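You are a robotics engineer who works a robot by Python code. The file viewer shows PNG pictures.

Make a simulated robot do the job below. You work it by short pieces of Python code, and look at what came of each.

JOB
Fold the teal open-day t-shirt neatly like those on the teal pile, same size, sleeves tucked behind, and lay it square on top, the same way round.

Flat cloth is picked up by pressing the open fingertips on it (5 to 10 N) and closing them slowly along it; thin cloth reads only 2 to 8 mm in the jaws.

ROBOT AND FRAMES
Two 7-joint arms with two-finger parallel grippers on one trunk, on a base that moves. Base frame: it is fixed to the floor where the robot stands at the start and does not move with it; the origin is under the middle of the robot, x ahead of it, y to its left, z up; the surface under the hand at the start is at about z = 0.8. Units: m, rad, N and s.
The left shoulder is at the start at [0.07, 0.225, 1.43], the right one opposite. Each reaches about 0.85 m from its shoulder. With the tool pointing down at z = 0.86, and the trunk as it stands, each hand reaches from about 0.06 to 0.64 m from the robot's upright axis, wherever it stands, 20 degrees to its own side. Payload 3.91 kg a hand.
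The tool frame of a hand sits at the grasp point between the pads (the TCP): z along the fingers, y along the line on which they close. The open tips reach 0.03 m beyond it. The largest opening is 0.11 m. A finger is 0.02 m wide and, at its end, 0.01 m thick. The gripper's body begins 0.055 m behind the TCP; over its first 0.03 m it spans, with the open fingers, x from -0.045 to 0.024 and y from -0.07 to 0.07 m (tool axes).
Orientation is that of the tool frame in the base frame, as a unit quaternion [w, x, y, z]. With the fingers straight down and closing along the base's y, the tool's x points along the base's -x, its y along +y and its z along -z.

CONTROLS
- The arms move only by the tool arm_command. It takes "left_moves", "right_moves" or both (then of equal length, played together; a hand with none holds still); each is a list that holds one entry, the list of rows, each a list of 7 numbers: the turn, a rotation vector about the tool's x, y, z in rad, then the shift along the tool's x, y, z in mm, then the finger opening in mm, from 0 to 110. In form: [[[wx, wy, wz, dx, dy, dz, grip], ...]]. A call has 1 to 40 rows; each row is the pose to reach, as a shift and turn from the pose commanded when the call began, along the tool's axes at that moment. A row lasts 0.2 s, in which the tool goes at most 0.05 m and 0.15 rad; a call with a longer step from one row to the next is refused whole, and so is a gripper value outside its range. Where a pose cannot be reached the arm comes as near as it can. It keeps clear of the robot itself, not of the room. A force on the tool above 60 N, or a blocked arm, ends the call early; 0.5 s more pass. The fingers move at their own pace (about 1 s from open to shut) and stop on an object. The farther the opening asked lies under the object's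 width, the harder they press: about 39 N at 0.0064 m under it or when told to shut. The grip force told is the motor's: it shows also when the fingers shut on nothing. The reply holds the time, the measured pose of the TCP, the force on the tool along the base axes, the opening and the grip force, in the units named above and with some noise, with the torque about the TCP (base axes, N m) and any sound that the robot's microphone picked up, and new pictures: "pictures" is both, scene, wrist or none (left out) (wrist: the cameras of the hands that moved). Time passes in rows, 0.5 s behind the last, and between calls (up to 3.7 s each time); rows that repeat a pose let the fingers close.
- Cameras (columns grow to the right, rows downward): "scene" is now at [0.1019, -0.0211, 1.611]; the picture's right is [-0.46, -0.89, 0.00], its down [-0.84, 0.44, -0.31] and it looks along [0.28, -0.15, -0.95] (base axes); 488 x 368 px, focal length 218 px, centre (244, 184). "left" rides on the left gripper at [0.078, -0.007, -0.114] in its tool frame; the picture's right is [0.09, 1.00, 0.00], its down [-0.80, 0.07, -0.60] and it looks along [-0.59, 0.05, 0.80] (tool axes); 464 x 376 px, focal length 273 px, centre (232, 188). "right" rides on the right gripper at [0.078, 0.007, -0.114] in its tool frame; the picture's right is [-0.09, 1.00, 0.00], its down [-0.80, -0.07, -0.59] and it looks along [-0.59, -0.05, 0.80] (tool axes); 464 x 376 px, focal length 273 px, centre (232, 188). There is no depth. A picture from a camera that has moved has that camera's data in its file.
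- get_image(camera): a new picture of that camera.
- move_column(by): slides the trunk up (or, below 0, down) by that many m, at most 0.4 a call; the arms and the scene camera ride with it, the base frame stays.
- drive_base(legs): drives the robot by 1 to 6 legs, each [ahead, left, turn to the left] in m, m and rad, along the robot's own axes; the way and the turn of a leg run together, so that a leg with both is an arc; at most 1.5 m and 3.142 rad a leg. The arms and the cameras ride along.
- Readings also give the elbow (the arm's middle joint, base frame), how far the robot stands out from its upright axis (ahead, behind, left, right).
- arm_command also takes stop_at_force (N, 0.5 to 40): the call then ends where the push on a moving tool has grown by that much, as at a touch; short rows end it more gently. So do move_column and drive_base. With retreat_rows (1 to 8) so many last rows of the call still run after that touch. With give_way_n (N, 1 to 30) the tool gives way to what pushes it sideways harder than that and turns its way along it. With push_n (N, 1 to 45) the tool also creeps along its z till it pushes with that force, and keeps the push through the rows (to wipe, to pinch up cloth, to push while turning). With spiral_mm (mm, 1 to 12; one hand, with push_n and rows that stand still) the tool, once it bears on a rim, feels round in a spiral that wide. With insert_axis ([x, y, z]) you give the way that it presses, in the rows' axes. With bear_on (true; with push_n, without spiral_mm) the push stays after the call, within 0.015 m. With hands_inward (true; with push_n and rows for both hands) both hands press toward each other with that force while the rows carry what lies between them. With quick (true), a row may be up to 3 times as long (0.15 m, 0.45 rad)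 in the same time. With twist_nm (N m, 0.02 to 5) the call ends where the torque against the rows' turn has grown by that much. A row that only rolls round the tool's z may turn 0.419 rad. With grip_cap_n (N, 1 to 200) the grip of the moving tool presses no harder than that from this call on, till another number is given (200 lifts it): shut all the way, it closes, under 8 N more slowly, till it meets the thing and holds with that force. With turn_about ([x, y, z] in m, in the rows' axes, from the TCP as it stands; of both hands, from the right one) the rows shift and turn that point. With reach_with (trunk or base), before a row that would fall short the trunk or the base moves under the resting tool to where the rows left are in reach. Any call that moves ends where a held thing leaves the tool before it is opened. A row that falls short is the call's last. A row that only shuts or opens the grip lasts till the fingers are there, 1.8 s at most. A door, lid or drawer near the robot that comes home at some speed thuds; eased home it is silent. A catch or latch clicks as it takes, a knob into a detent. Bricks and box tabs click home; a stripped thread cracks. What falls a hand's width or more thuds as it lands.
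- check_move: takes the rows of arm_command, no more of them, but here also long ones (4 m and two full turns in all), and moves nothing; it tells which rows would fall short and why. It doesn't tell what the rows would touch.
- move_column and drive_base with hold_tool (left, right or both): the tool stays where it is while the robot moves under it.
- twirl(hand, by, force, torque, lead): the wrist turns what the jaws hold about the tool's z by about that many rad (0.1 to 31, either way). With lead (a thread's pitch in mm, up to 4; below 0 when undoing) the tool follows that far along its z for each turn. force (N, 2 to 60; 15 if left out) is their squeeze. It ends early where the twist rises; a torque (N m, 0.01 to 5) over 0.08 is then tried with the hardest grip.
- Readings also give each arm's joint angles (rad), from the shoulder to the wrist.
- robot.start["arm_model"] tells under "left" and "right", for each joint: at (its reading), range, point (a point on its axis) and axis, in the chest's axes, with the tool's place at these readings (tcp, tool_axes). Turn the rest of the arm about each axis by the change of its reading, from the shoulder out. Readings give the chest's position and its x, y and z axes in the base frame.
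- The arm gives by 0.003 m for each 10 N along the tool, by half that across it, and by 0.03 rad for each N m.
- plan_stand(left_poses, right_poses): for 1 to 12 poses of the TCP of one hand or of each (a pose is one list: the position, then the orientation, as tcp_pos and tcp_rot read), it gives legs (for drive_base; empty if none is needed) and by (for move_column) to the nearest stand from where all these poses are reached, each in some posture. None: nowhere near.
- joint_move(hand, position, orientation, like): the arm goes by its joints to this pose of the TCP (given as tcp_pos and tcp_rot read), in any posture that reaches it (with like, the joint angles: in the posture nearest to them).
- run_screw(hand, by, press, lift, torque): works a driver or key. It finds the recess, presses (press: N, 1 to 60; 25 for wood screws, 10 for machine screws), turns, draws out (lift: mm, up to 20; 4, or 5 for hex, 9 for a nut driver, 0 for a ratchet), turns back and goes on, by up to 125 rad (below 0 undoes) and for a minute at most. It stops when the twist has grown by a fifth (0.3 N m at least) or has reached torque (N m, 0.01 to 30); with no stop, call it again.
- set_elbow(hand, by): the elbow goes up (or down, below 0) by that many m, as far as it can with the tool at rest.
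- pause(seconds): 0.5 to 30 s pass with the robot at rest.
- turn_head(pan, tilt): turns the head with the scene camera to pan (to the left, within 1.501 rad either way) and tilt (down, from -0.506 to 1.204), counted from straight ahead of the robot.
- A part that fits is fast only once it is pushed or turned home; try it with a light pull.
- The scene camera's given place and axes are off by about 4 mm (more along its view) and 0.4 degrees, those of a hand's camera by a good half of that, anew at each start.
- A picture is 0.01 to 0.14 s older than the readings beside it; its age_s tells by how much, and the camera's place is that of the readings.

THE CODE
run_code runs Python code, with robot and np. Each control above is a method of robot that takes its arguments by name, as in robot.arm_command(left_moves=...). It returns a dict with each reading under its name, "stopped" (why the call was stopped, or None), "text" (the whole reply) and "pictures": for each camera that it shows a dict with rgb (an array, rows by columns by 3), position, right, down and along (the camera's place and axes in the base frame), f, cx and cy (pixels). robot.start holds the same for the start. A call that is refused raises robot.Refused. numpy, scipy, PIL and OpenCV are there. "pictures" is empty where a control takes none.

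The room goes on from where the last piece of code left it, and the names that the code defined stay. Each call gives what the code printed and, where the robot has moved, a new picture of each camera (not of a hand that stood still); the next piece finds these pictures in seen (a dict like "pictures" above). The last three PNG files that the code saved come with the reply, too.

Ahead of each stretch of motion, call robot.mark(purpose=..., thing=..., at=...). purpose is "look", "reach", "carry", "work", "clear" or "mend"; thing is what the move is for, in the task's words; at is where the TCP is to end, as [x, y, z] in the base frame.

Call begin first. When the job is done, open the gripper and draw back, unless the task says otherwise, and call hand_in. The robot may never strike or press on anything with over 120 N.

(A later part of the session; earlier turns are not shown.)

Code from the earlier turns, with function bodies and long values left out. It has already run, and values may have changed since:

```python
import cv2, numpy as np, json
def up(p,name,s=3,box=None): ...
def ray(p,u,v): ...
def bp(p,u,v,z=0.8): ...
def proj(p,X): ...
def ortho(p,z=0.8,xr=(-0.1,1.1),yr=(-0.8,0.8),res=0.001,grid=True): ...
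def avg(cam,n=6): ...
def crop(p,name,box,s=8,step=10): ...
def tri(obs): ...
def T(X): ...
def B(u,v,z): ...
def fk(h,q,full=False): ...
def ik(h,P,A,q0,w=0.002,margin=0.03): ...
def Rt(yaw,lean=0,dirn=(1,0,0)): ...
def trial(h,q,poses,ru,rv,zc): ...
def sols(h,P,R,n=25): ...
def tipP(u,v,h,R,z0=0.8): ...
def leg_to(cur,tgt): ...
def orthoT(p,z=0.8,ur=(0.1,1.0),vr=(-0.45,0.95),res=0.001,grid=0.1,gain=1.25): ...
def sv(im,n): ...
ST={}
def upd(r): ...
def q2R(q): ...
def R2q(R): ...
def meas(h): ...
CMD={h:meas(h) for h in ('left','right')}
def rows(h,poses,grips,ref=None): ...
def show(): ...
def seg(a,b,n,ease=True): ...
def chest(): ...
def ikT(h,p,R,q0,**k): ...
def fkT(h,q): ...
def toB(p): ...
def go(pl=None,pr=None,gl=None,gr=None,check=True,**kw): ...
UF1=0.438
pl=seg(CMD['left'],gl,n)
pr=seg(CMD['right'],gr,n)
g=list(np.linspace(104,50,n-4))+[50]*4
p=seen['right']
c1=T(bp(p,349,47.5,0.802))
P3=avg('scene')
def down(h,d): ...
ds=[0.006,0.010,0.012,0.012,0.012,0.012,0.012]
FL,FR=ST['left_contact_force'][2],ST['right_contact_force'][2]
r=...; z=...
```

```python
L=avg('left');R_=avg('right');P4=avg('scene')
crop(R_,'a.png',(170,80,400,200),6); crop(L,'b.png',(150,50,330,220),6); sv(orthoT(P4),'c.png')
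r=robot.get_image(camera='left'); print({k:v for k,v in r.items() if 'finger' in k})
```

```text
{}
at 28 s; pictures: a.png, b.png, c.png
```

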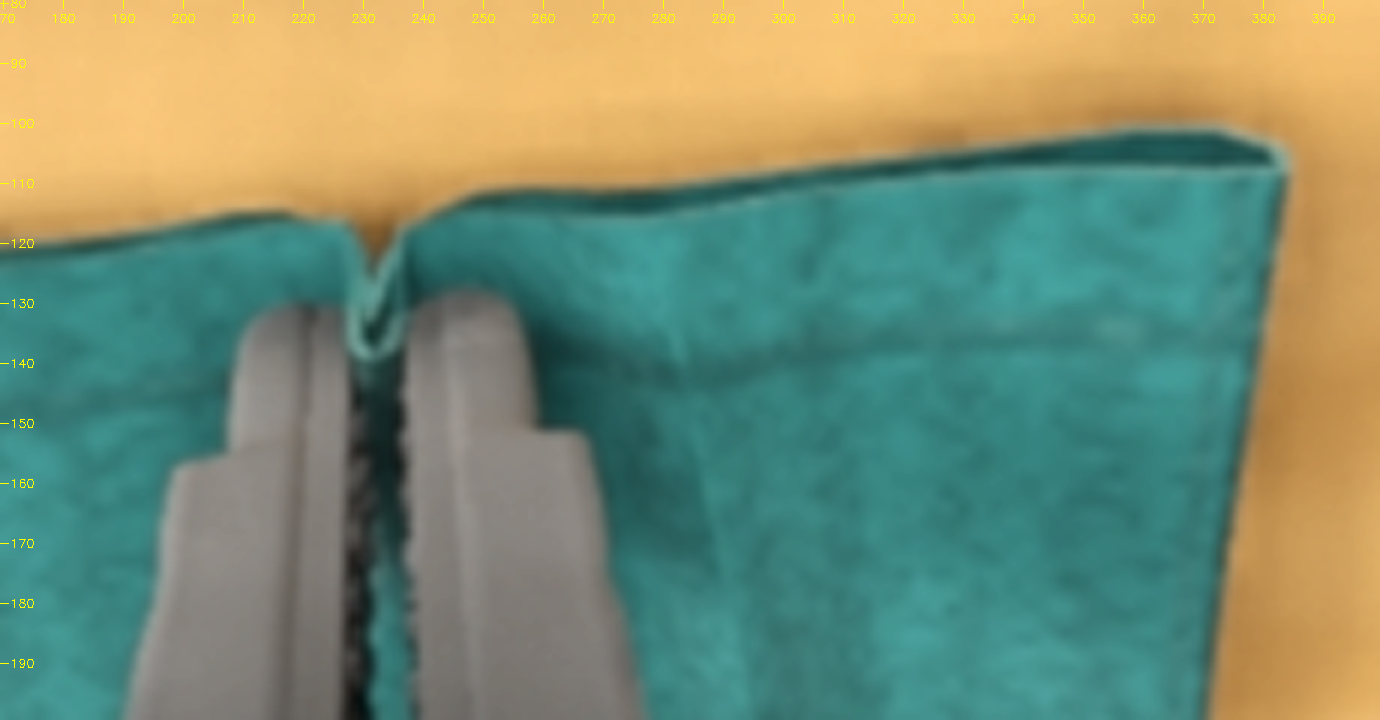

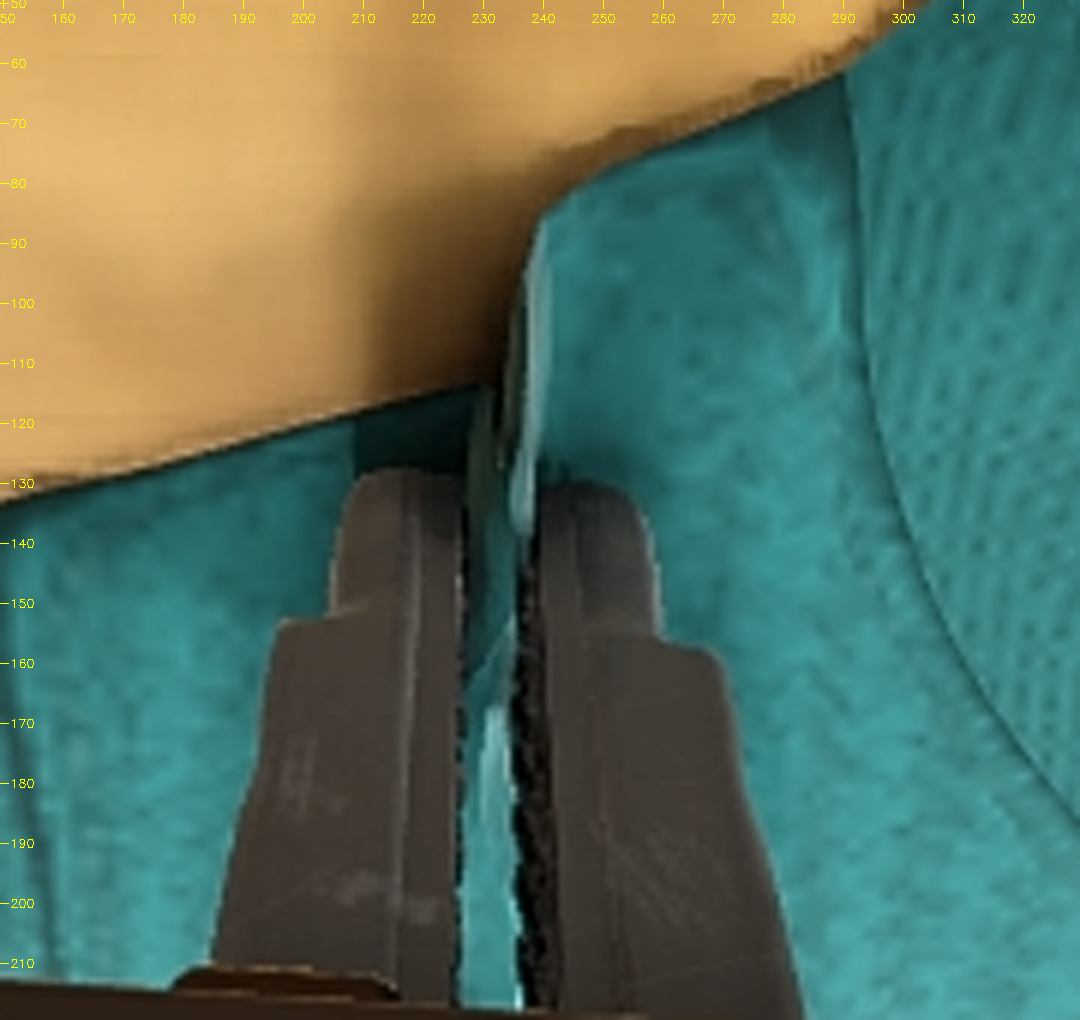

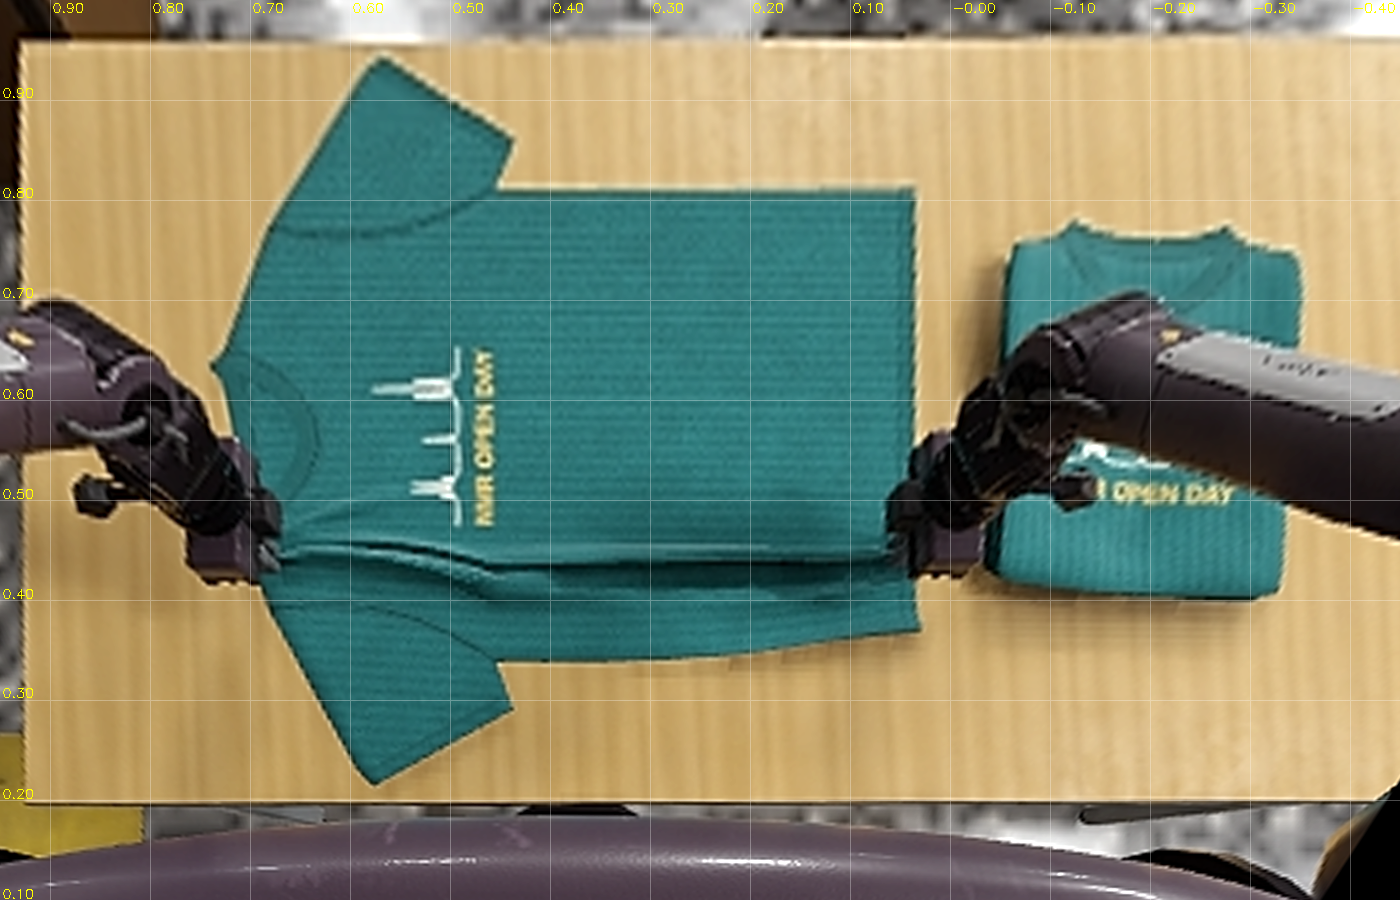

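```python
for h in CMD: CMD[h]=meas(h)
def tp(u,v,h,R,z0=0.8): return (tipP(u,v,h,R,z0),R)
def ez(n): 
    t=np.arange(1,n+1)/n; return 0.35*t+0.65*(0.5-0.5*np.cos(np.pi*t))
VL,VR=0.6795,0.056
pl=[];pr=[]
for t in ez(15):
    u=UF1+0.132*t**1.3; hh=0.003+0.262*t; s_=0.002*min(1,3*t)
    pl.append(tp(u,VL+s_,hh,Rt(-90,10*t))); pr.append(tp(u,VR-s_,hh,Rt(90,10*t)))
robot.mark(purpose="work",thing="fold the near side and sleeve of the teal t-shirt behind",at=toB(pr[-1][0]))
r=go(pl,pr,0,0); show()
P5=avg('scene',3); up(P5,'a.png',4,(90,110,400,330))
```

```text
stopped: None t 31.5 chest z 1.431
left tcp [0.5634 0.6813 1.092 ] tip [0.5686 0.6814 1.0624] z [ 0.17  0.   -0.99] F [-1.8807 -1.339  -1.6   ] gap 0.0046 6.3 q [1.665, 0.852, -1.97, 1.456, -1.107, -0.007, 0.621]
right tcp [0.5642 0.0533 1.0919] tip [0.5694 0.0534 1.0623] z [ 0.17  0.   -0.99] F [ 0.2926  0.7241 -1.6   ] gap 0.0037 39.2 q [1.487, 0.888, -1.695, 1.389, -1.216, -0.099, 0.483]
at 33 s; pictures: scene, right, left, a.png
```

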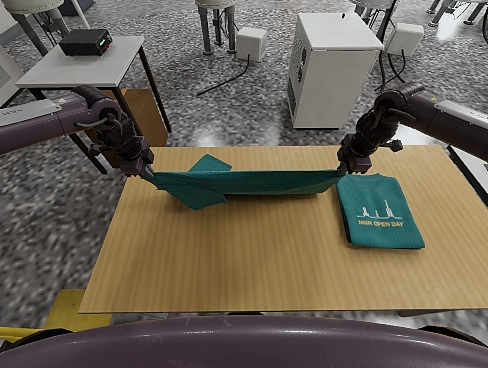

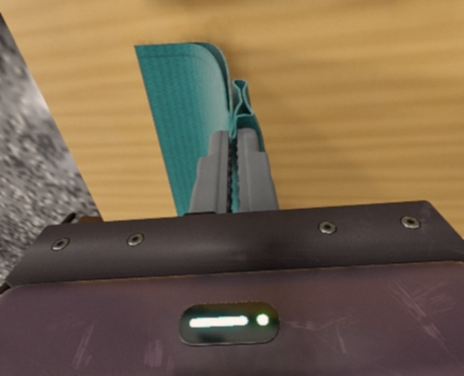

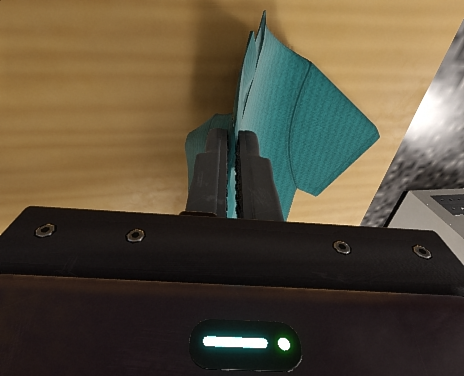

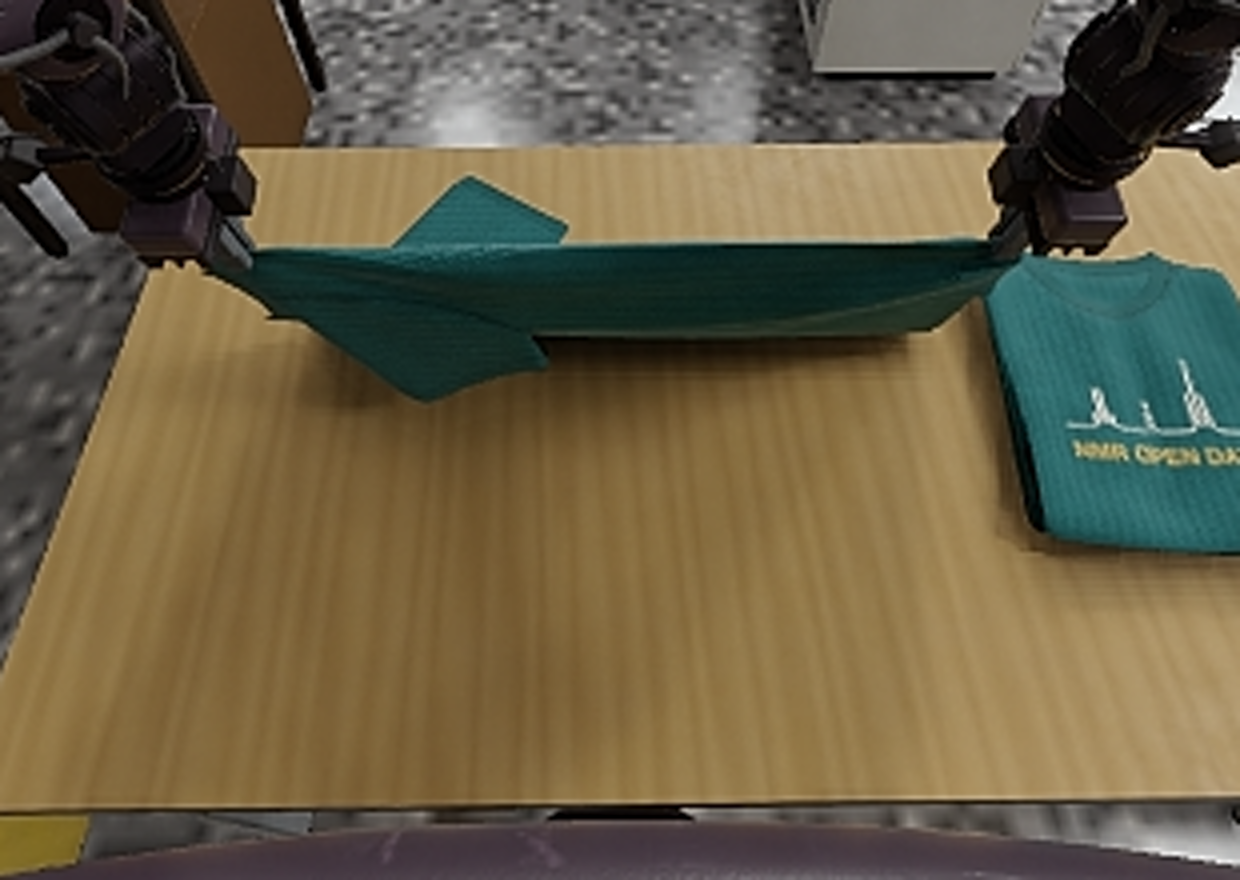

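```python
L=avg('left');R_=avg('right')
crop(R_,'a.png',(120,30,300,220),6); crop(L,'b.png',(160,0,400,225),5)
print('sleeve tip', [T(x) if i==0 else x for i,x in enumerate(tri([(P5,90+428/4-.4,110+402/4-.4),(L,187,135)]))])
print('hem corner', [T(x) if i==0 else x for i,x in enumerate(tri([(P5,90+986/4-.4,110+298/4-.4),(R_,240,81)]))])
print('far hem',T(bp(R_,135,45,0.802)),'far tip',T(bp(L,381,137,0.802)))
```

```text
sleeve tip [array([0.5562, 0.5729, 0.8251]), [0.0055, 0.0055]]
hem corner [array([0.577 , 0.0373, 0.9835]), [0.0011, 0.0011]]
far hem [0.7538 0.0326 0.802 ] far tip [0.9037 0.5635 0.802 ]
at 33 s; pictures: a.png, b.png
```

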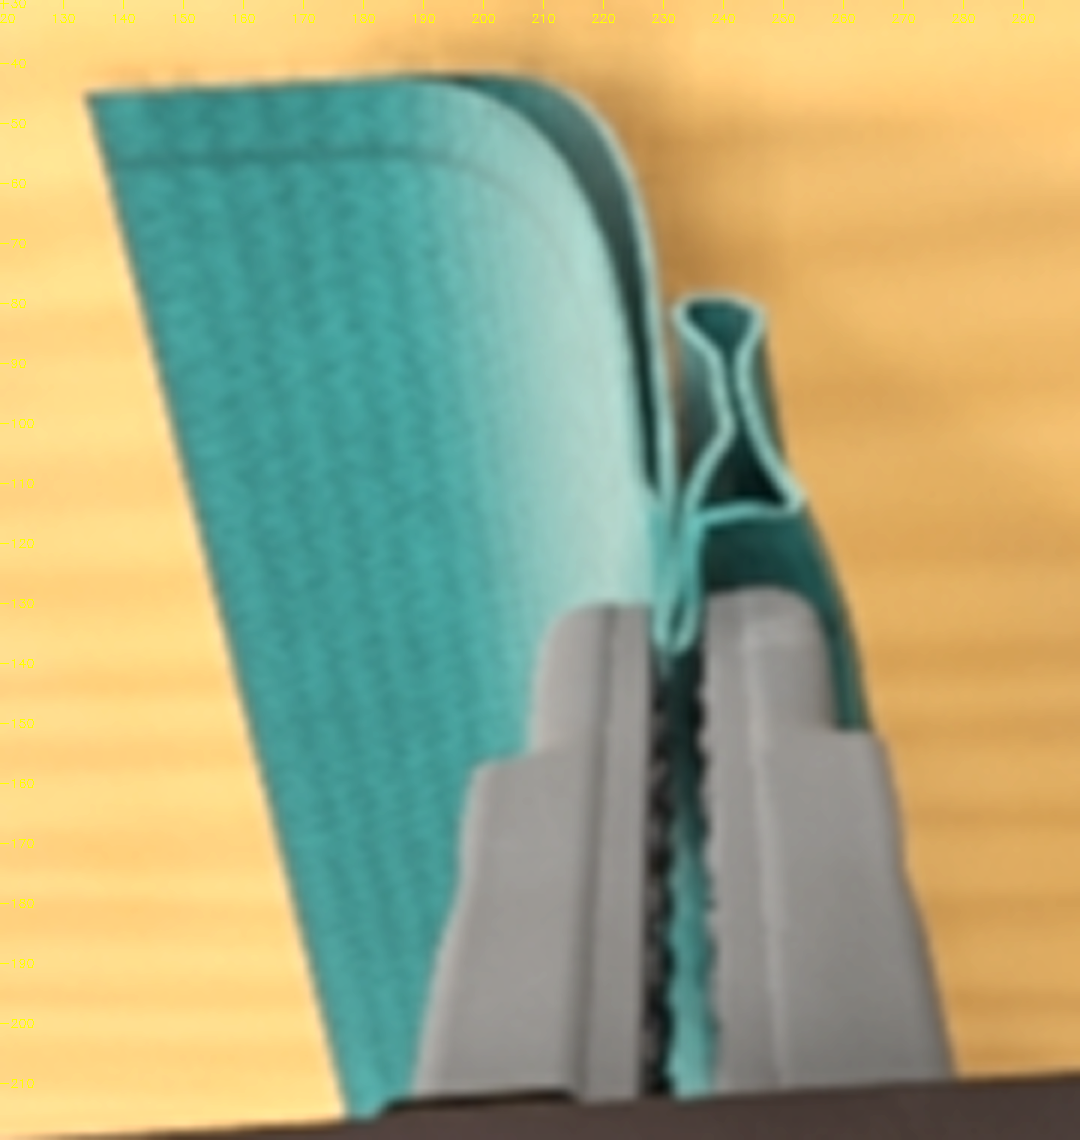

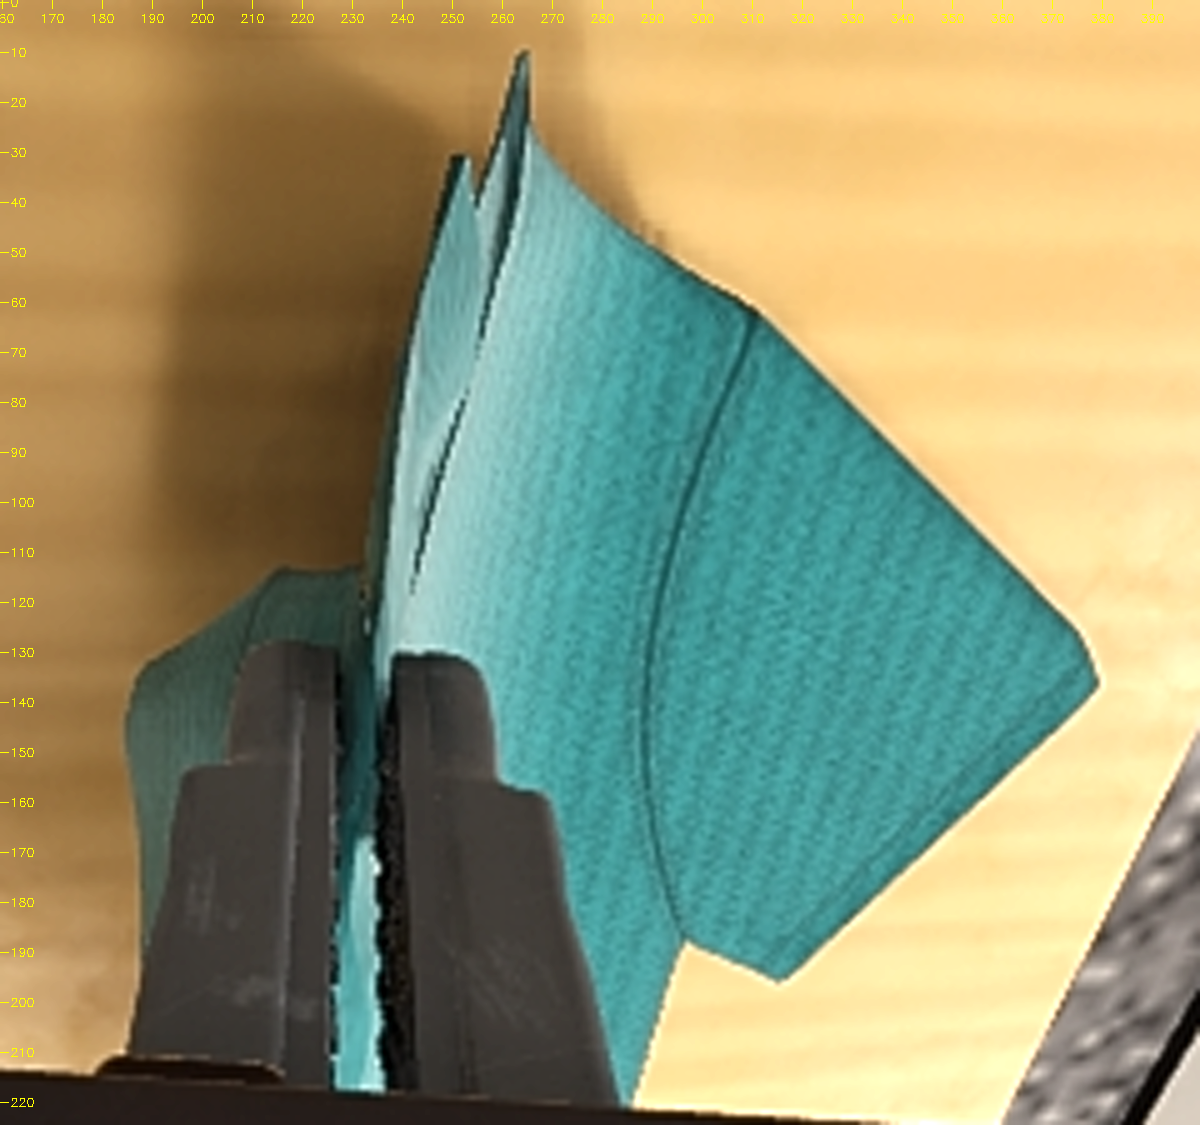

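```python
from scipy.interpolate import PchipInterpolator
def path(keys,n):
    k=np.array(keys,float); d=np.r_[0,np.cumsum(np.linalg.norm(np.diff(k[:,:2],axis=0),axis=1))]; d/=d[-1]
    return PchipInterpolator(d,k)(ez(n))
K=path([(0.57,0.265,10),(0.545,0.24,11),(0.385,0.085,24),(0.32,0.037,32),(0.274,0.015,36)],22)
pl=[tp(u,VL+0.002,hh,Rt(-90,ln)) for u,hh,ln in K]; pr=[tp(u,VR-0.002,hh,Rt(90,ln)) for u,hh,ln in K]
robot.mark(purpose="work",thing="fold the near side and sleeve of the teal t-shirt behind",at=toB(pr[-1][0]))
r=go(pl,pr,0,0); show()
P6=avg('scene',3); sv(orthoT(P6),'a.png')
L=avg('left',3);R_=avg('right',3); up(R_,'b.png',3,(0,0,464,230)); up(L,'c.png',3,(0,0,464,230))
```

```text
stopped: None t 37.5 chest z 1.4303
left tcp [0.255  0.6816 0.8359] tip [0.2727 0.6818 0.8117] z [ 0.59  0.01 -0.81] F [ 1.4683 -1.6291 -0.9   ] gap 0.0044 5.4 q [0.499, 1.072, -2.108, 1.707, 0.745, -0.611, -0.176]
right tcp [0.2558 0.0531 0.8362] tip [0.2735 0.0533 0.812 ] z [ 0.59  0.01 -0.81] F [ 0.877  -0.7687 -2.1   ] gap 0.0035 39.2 q [0.545, 1.1, -2.149, 1.691, 0.719, -0.553, -0.14]
at 38 s; pictures: scene, right, left, a.png, b.png, c.png
```

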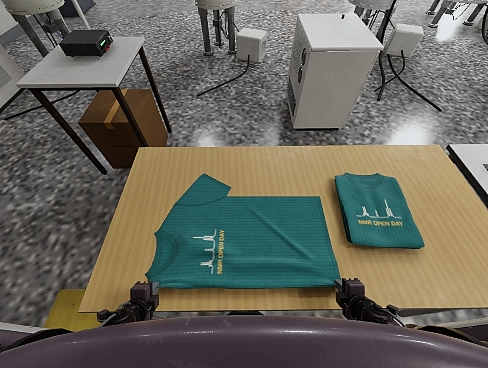

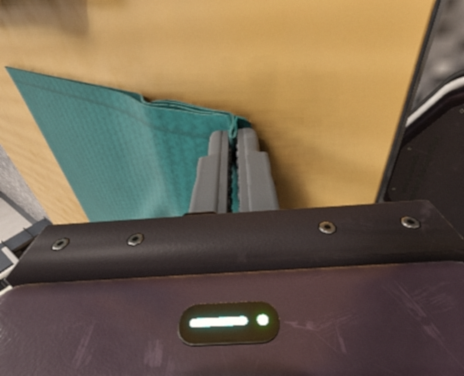

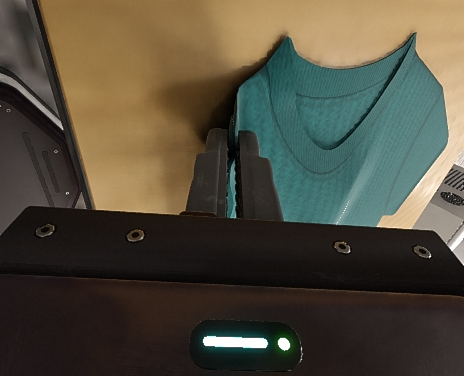

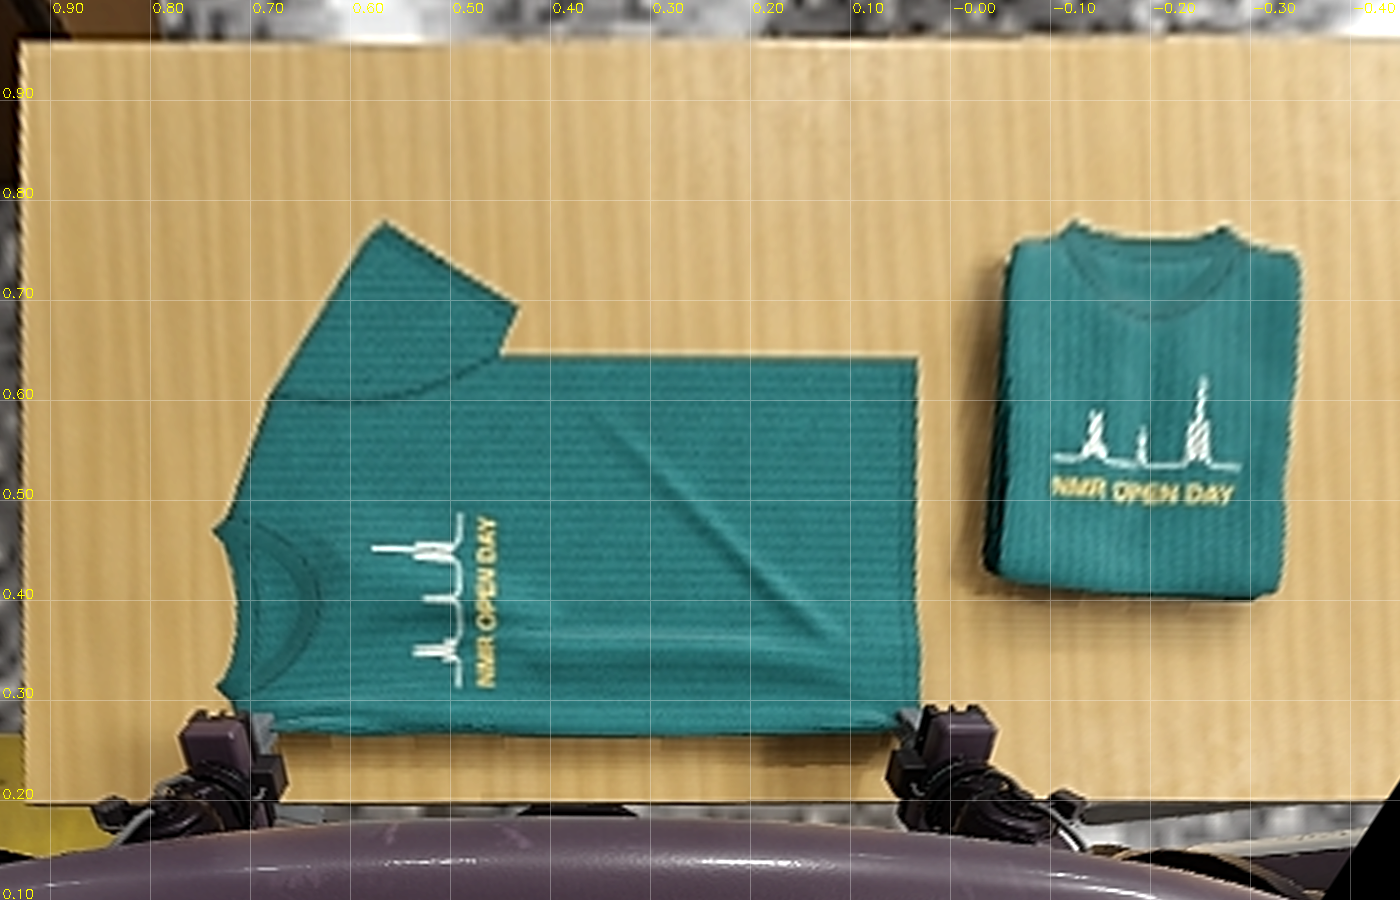

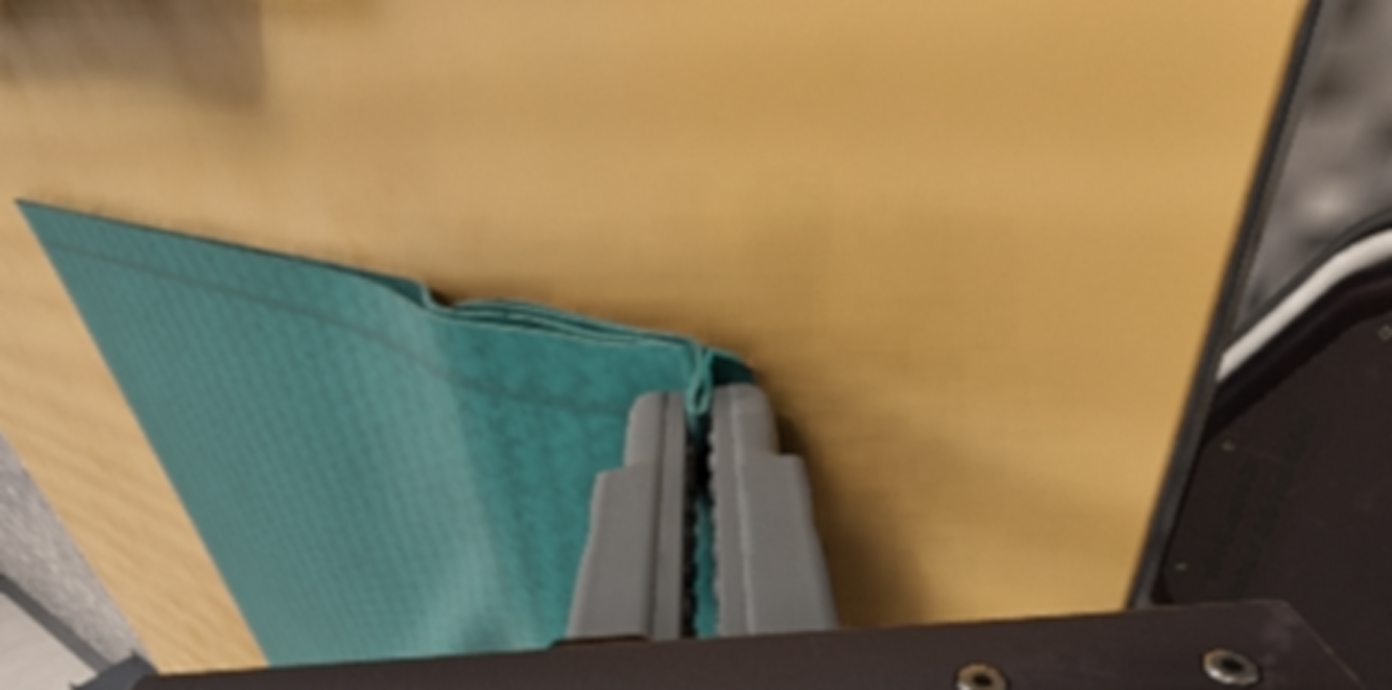

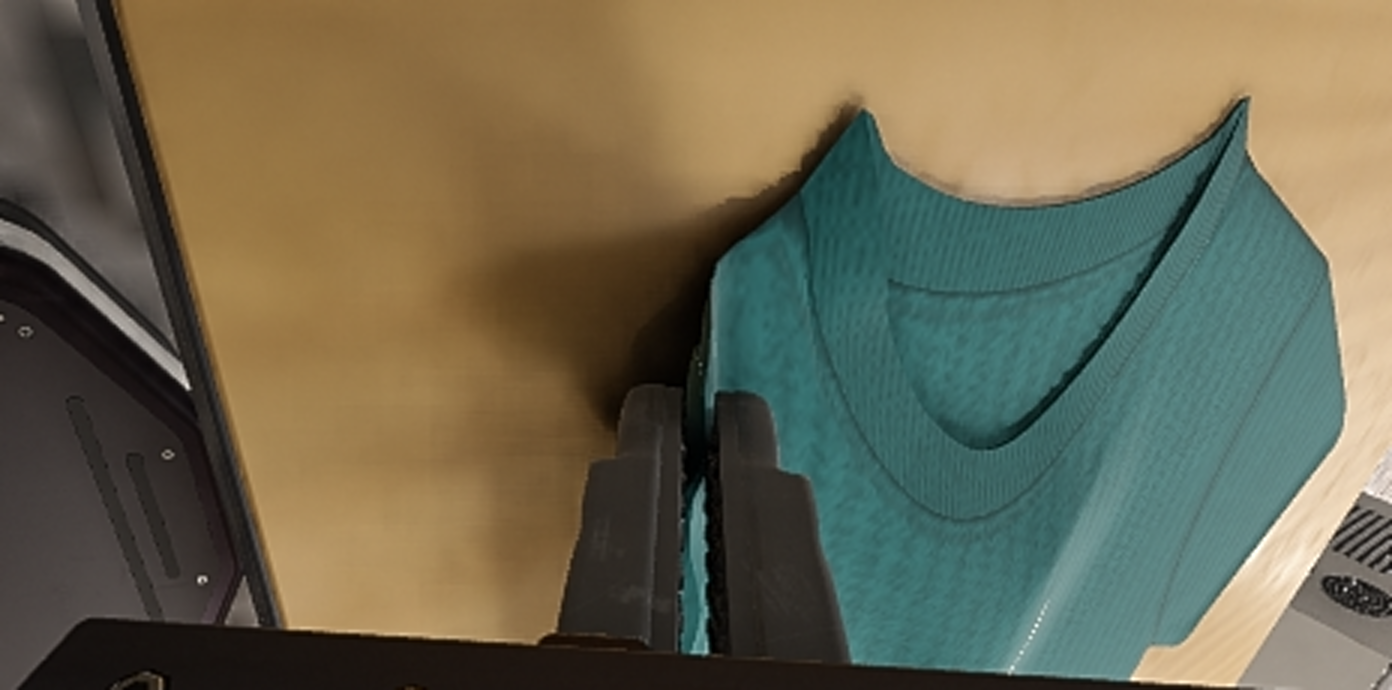

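```python
K=[(0.274,0.018,36,18),(0.266,0.020,36,20),(0.254,0.024,36,22),(0.243,0.034,34,26),(0.240,0.052,30,32),(0.250,0.072,25,40),(0.275,0.085,20,46)]
pl=[tp(u,VL+0.002,hh,Rt(-90,ln)) for u,hh,ln,g in K]; pr=[tp(u,VR-0.002,hh,Rt(90,ln)) for u,hh,ln,g in K]; g=[k[3] for k in K]
robot.mark(purpose="clear",thing="near fold of the teal t-shirt",at=toB(pr[-1][0]))
r=go(pl,pr,g,g); show()
P7=avg('scene',4); sv(orthoT(P7,ur=(0.15,0.85),vr=(-0.05,0.85),res=0.0006,grid=0.05),'a.png')
L=avg('left',3);R_=avg('right',3); up(R_,'b.png',3,(0,0,464,230)); up(L,'c.png',3,(0,0,464,230))
```

```text
stopped: None t 40.0 chest z 1.4298
left tcp [0.2643 0.6805 0.9091] tip [0.2747 0.6806 0.8809] z [ 0.34  0.   -0.94] F [ 0.9216  0.4009 -1.7   ] gap 0.0458 0.1 q [0.728, 1.37, -1.944, 2.066, -0.01, -0.688, 0.082]
right tcp [0.2648 0.0526 0.9095] tip [0.2752 0.0528 0.8813] z [ 0.35  0.01 -0.94] F [ 1.2919 -0.4254 -0.6   ] gap 0.0455 0.1 q [0.73, 1.408, -1.925, 2.044, -0.028, -0.618, 0.066]
at 40 s; pictures: scene, right, left, a.png, b.png, c.png
```

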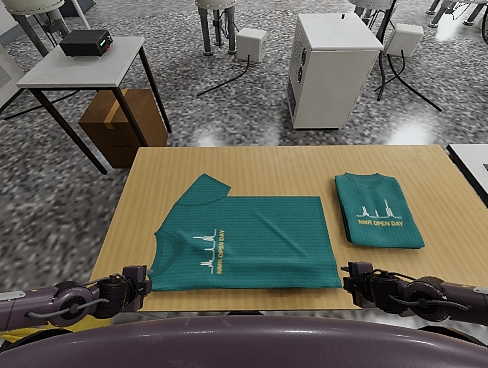

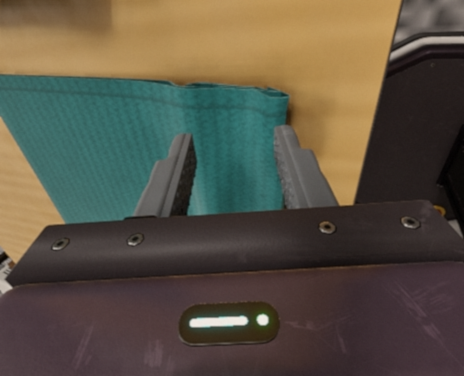

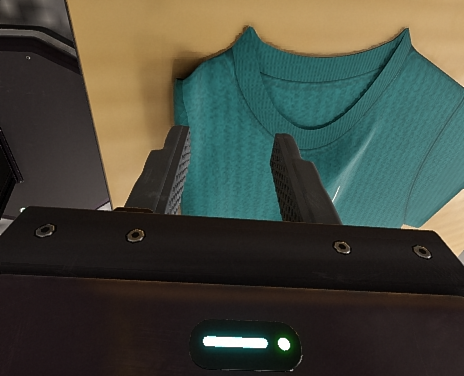

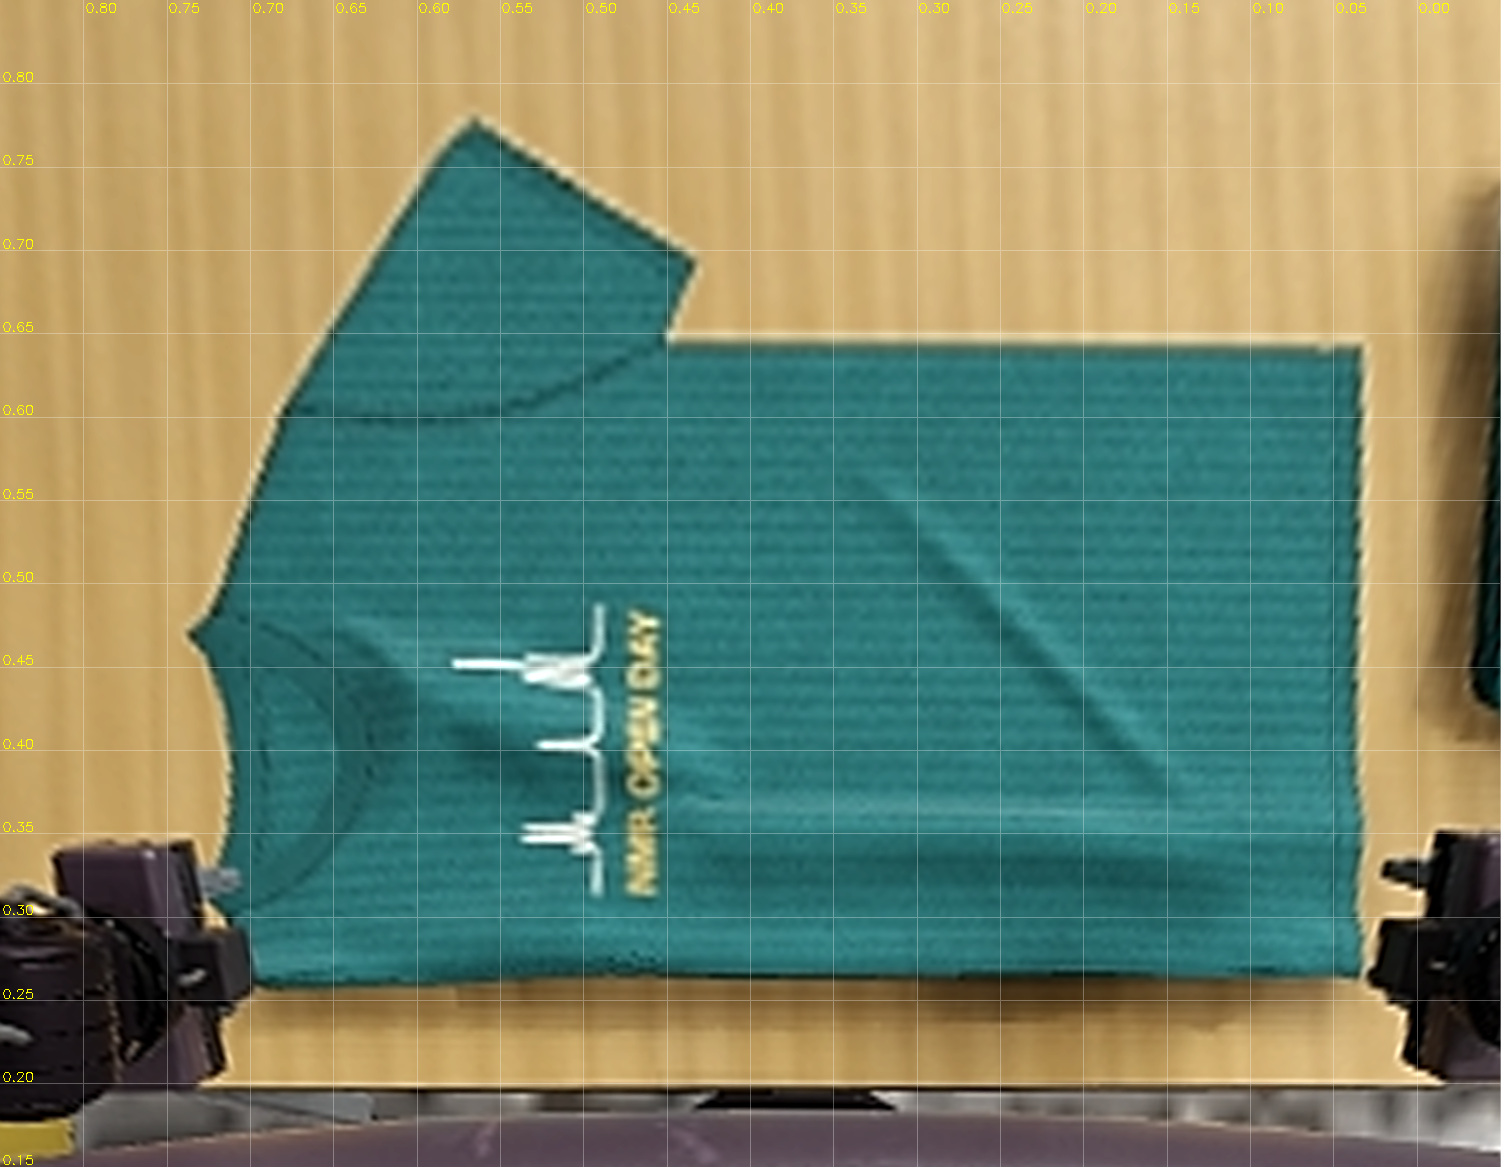

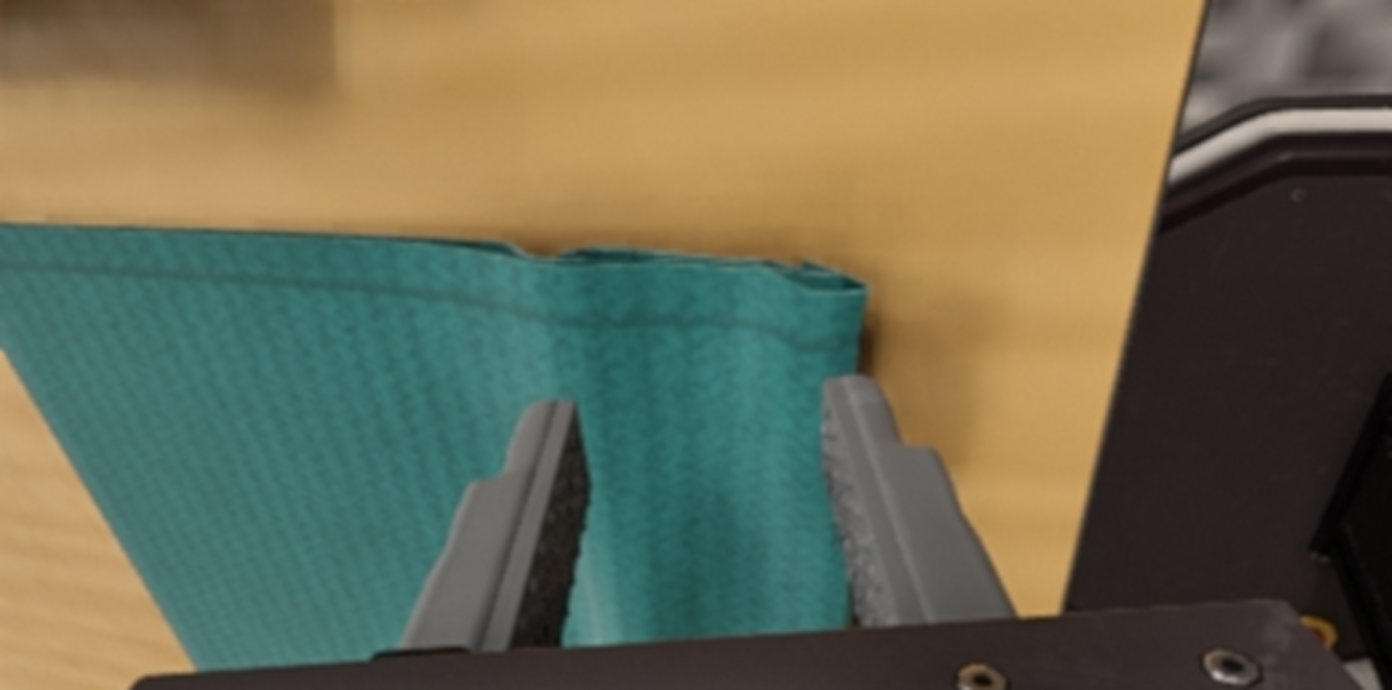

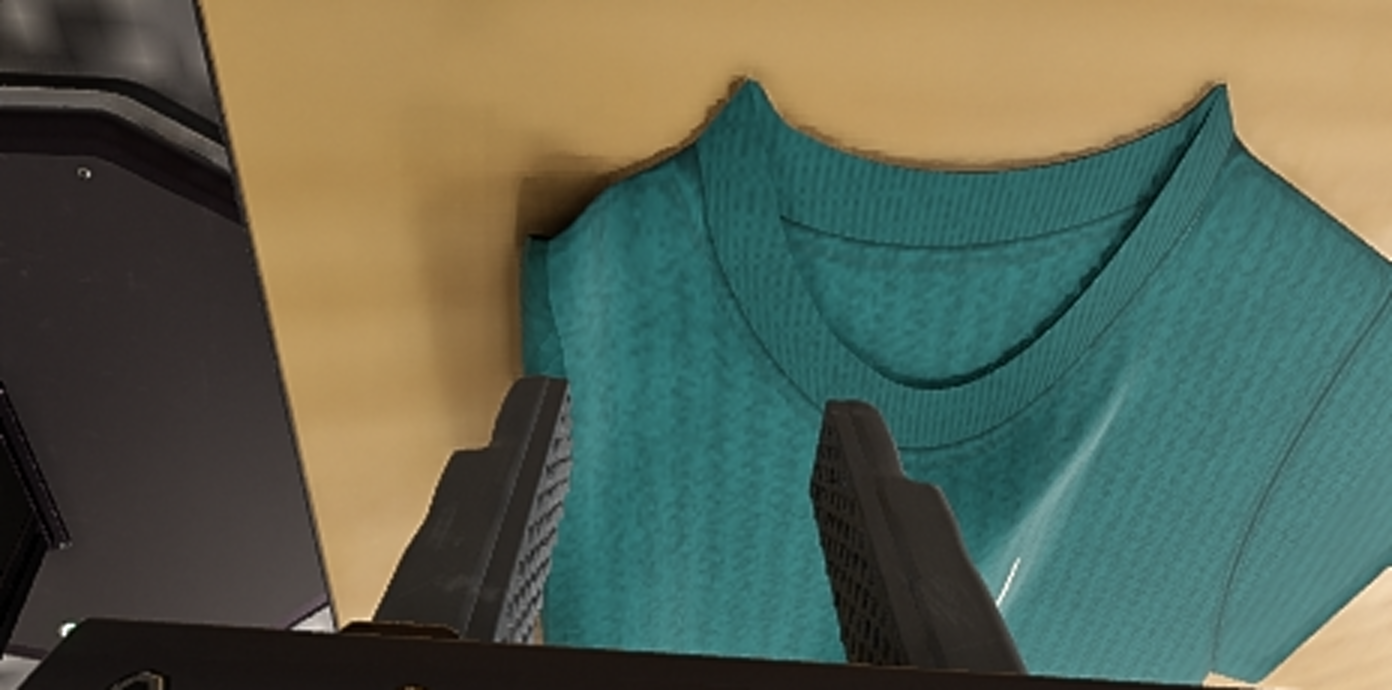

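```python
print('neck',T(bp(L,750/3-.33,78/3-.33,0.806)),T(bp(L,1223/3-.33,84/3-.33,0.803)),'crease sh',T(bp(L,524/3,240/3,0.808)),'crease hem',T(bp(R_,866/3,288/3,0.81)))
UF2=0.530; VL,VR=0.680,0.055
K=path([(0.275,0.085,20),(0.36,0.09,10),(0.47,0.065,2),(UF2,0.012,0)],12)
pl=[tp(u,VL,hh,Rt(-90,ln)) for u,hh,ln in K]; pr=[tp(u,VR,hh,Rt(90,ln)) for u,hh,ln in K]
robot.mark(purpose="reach",thing="far side of the teal t-shirt, at hem and shoulder",at=toB([UF2,VR,0.832]))
r=go(pl,pr,50,50); show()
```

```text
neck [0.3105 0.7376 0.806 ] [0.4667 0.7431 0.803 ] crease sh [0.2551 0.701  0.808 ] crease hem [0.2558 0.0446 0.81  ]
stopped: None t 43.4 chest z 1.43
left tcp [0.5294 0.6811 0.8393] tip [0.5295 0.6813 0.8093] z [ 0.    0.01 -1.  ] F [-0.7958 -0.4656  0.8   ] gap 0.0497 0.1 q [1.007, 0.44, -1.728, 0.616, -0.922, 0.005, 0.232]
right tcp [0.5317 0.0548 0.8371] tip [0.5318 0.0549 0.8071] z [ 0.  0. -1.] F [ 1.1661 -0.3608  2.    ] gap 0.0506 0.0 q [1.002, 0.396, -1.731, 0.499, -0.92, 0.065, 0.157]
at 43 s; pictures: scene, right, left
```

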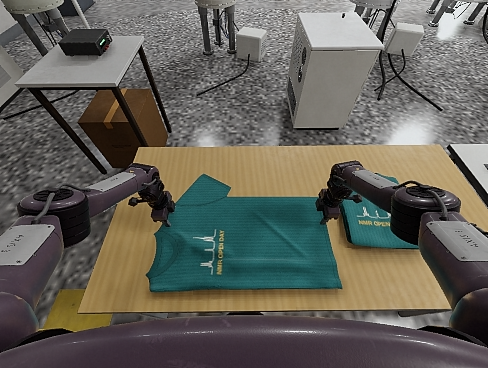

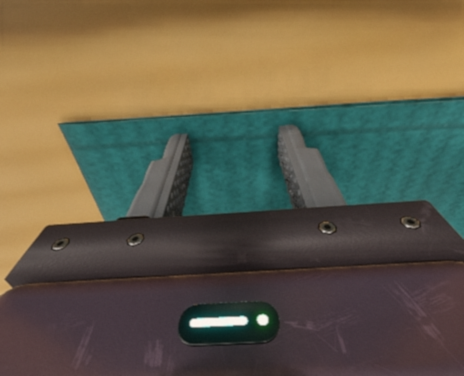

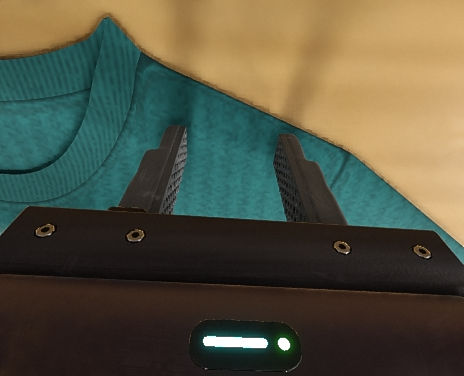

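```python
robot.mark(purpose="work",thing="pinch the far fold line of the teal t-shirt",at=toB([UF2-0.022,VR,0.832]))
zl=[[[0,0,0,-3,0,d,50] for d in (4,6,7,7,7,7)]]; zr=[[[0,0,0,0,0,d,50] for d in (3,5,5.5,5.5,5.5,5.5)]]
r=upd(robot.arm_command(left_moves=zl,right_moves=zr,push_n=8)); show()
```

```text
stopped: None t 44.9 chest z 1.4301
left tcp [0.5292 0.6783 0.8324] tip [0.5291 0.6785 0.8024] z [-0.    0.01 -1.  ] F [-1.1416  2.5743  6.7   ] gap 0.0497 0.0 q [0.993, 0.387, -1.738, 0.531, -0.915, 0.035, 0.213]
right tcp [0.532  0.0543 0.8326] tip [0.532  0.0544 0.8026] z [ 0.  0. -1.] F [-0.0411 -0.8534  9.3   ] gap 0.0506 0.0 q [0.991, 0.347, -1.749, 0.41, -0.913, 0.101, 0.138]
at 45 s; pictures: scene, right, left
```

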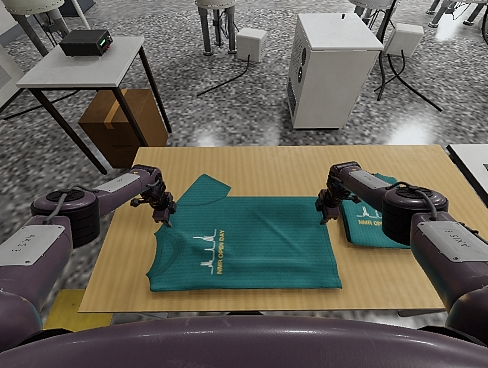

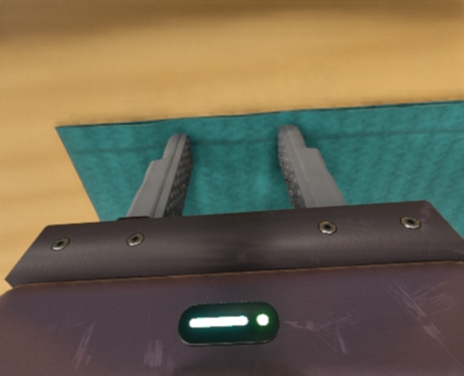

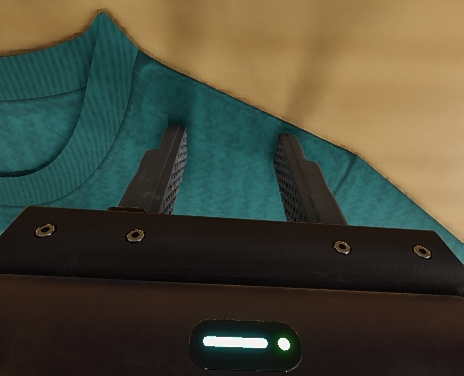

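```python
gs=[46,42,38,34,30,26,22,18,14,0,0,0]
sh=[1,3,5,7,9,11,13,15,17,20,22,22.5]
zl=[[[0,0,0,0,-s_,0,g] for g,s_ in zip(gs,sh)]]; zr=[[[0,0,0,0,s_,0,g] for g,s_ in zip(gs,sh)]]
r=upd(robot.arm_command(left_moves=zl,right_moves=zr,push_n=8)); show()
L=avg('left',3);R_=avg('right',3);P8=avg('scene',3)
crop(R_,'a.png',(60,80,300,200),6); crop(L,'b.png',(130,30,350,220),5); sv(orthoT(P8,ur=(0.15,0.85),vr=(-0.05,0.85),res=0.0006,grid=0.05),'c.png')
```

```text
stopped: None t 48.2 chest z 1.4301
left tcp [0.5087 0.6773 0.8325] tip [0.5089 0.6773 0.8025] z [ 0.01 -0.   -1.  ] F [ 2.1994 -1.2894  6.2   ] gap 0.0032 39.1 q [0.977, 0.517, -1.705, 0.757, -0.894, -0.056, 0.265]
right tcp [0.5107 0.0555 0.8327] tip [0.5108 0.0554 0.8027] z [ 0. -0. -1.] F [ 2.5121 -1.6091  5.4   ] gap 0.0032 38.7 q [0.979, 0.497, -1.702, 0.682, -0.902, -0.023, 0.202]
at 48 s; pictures: scene, right, left, a.png, b.png, c.png
```

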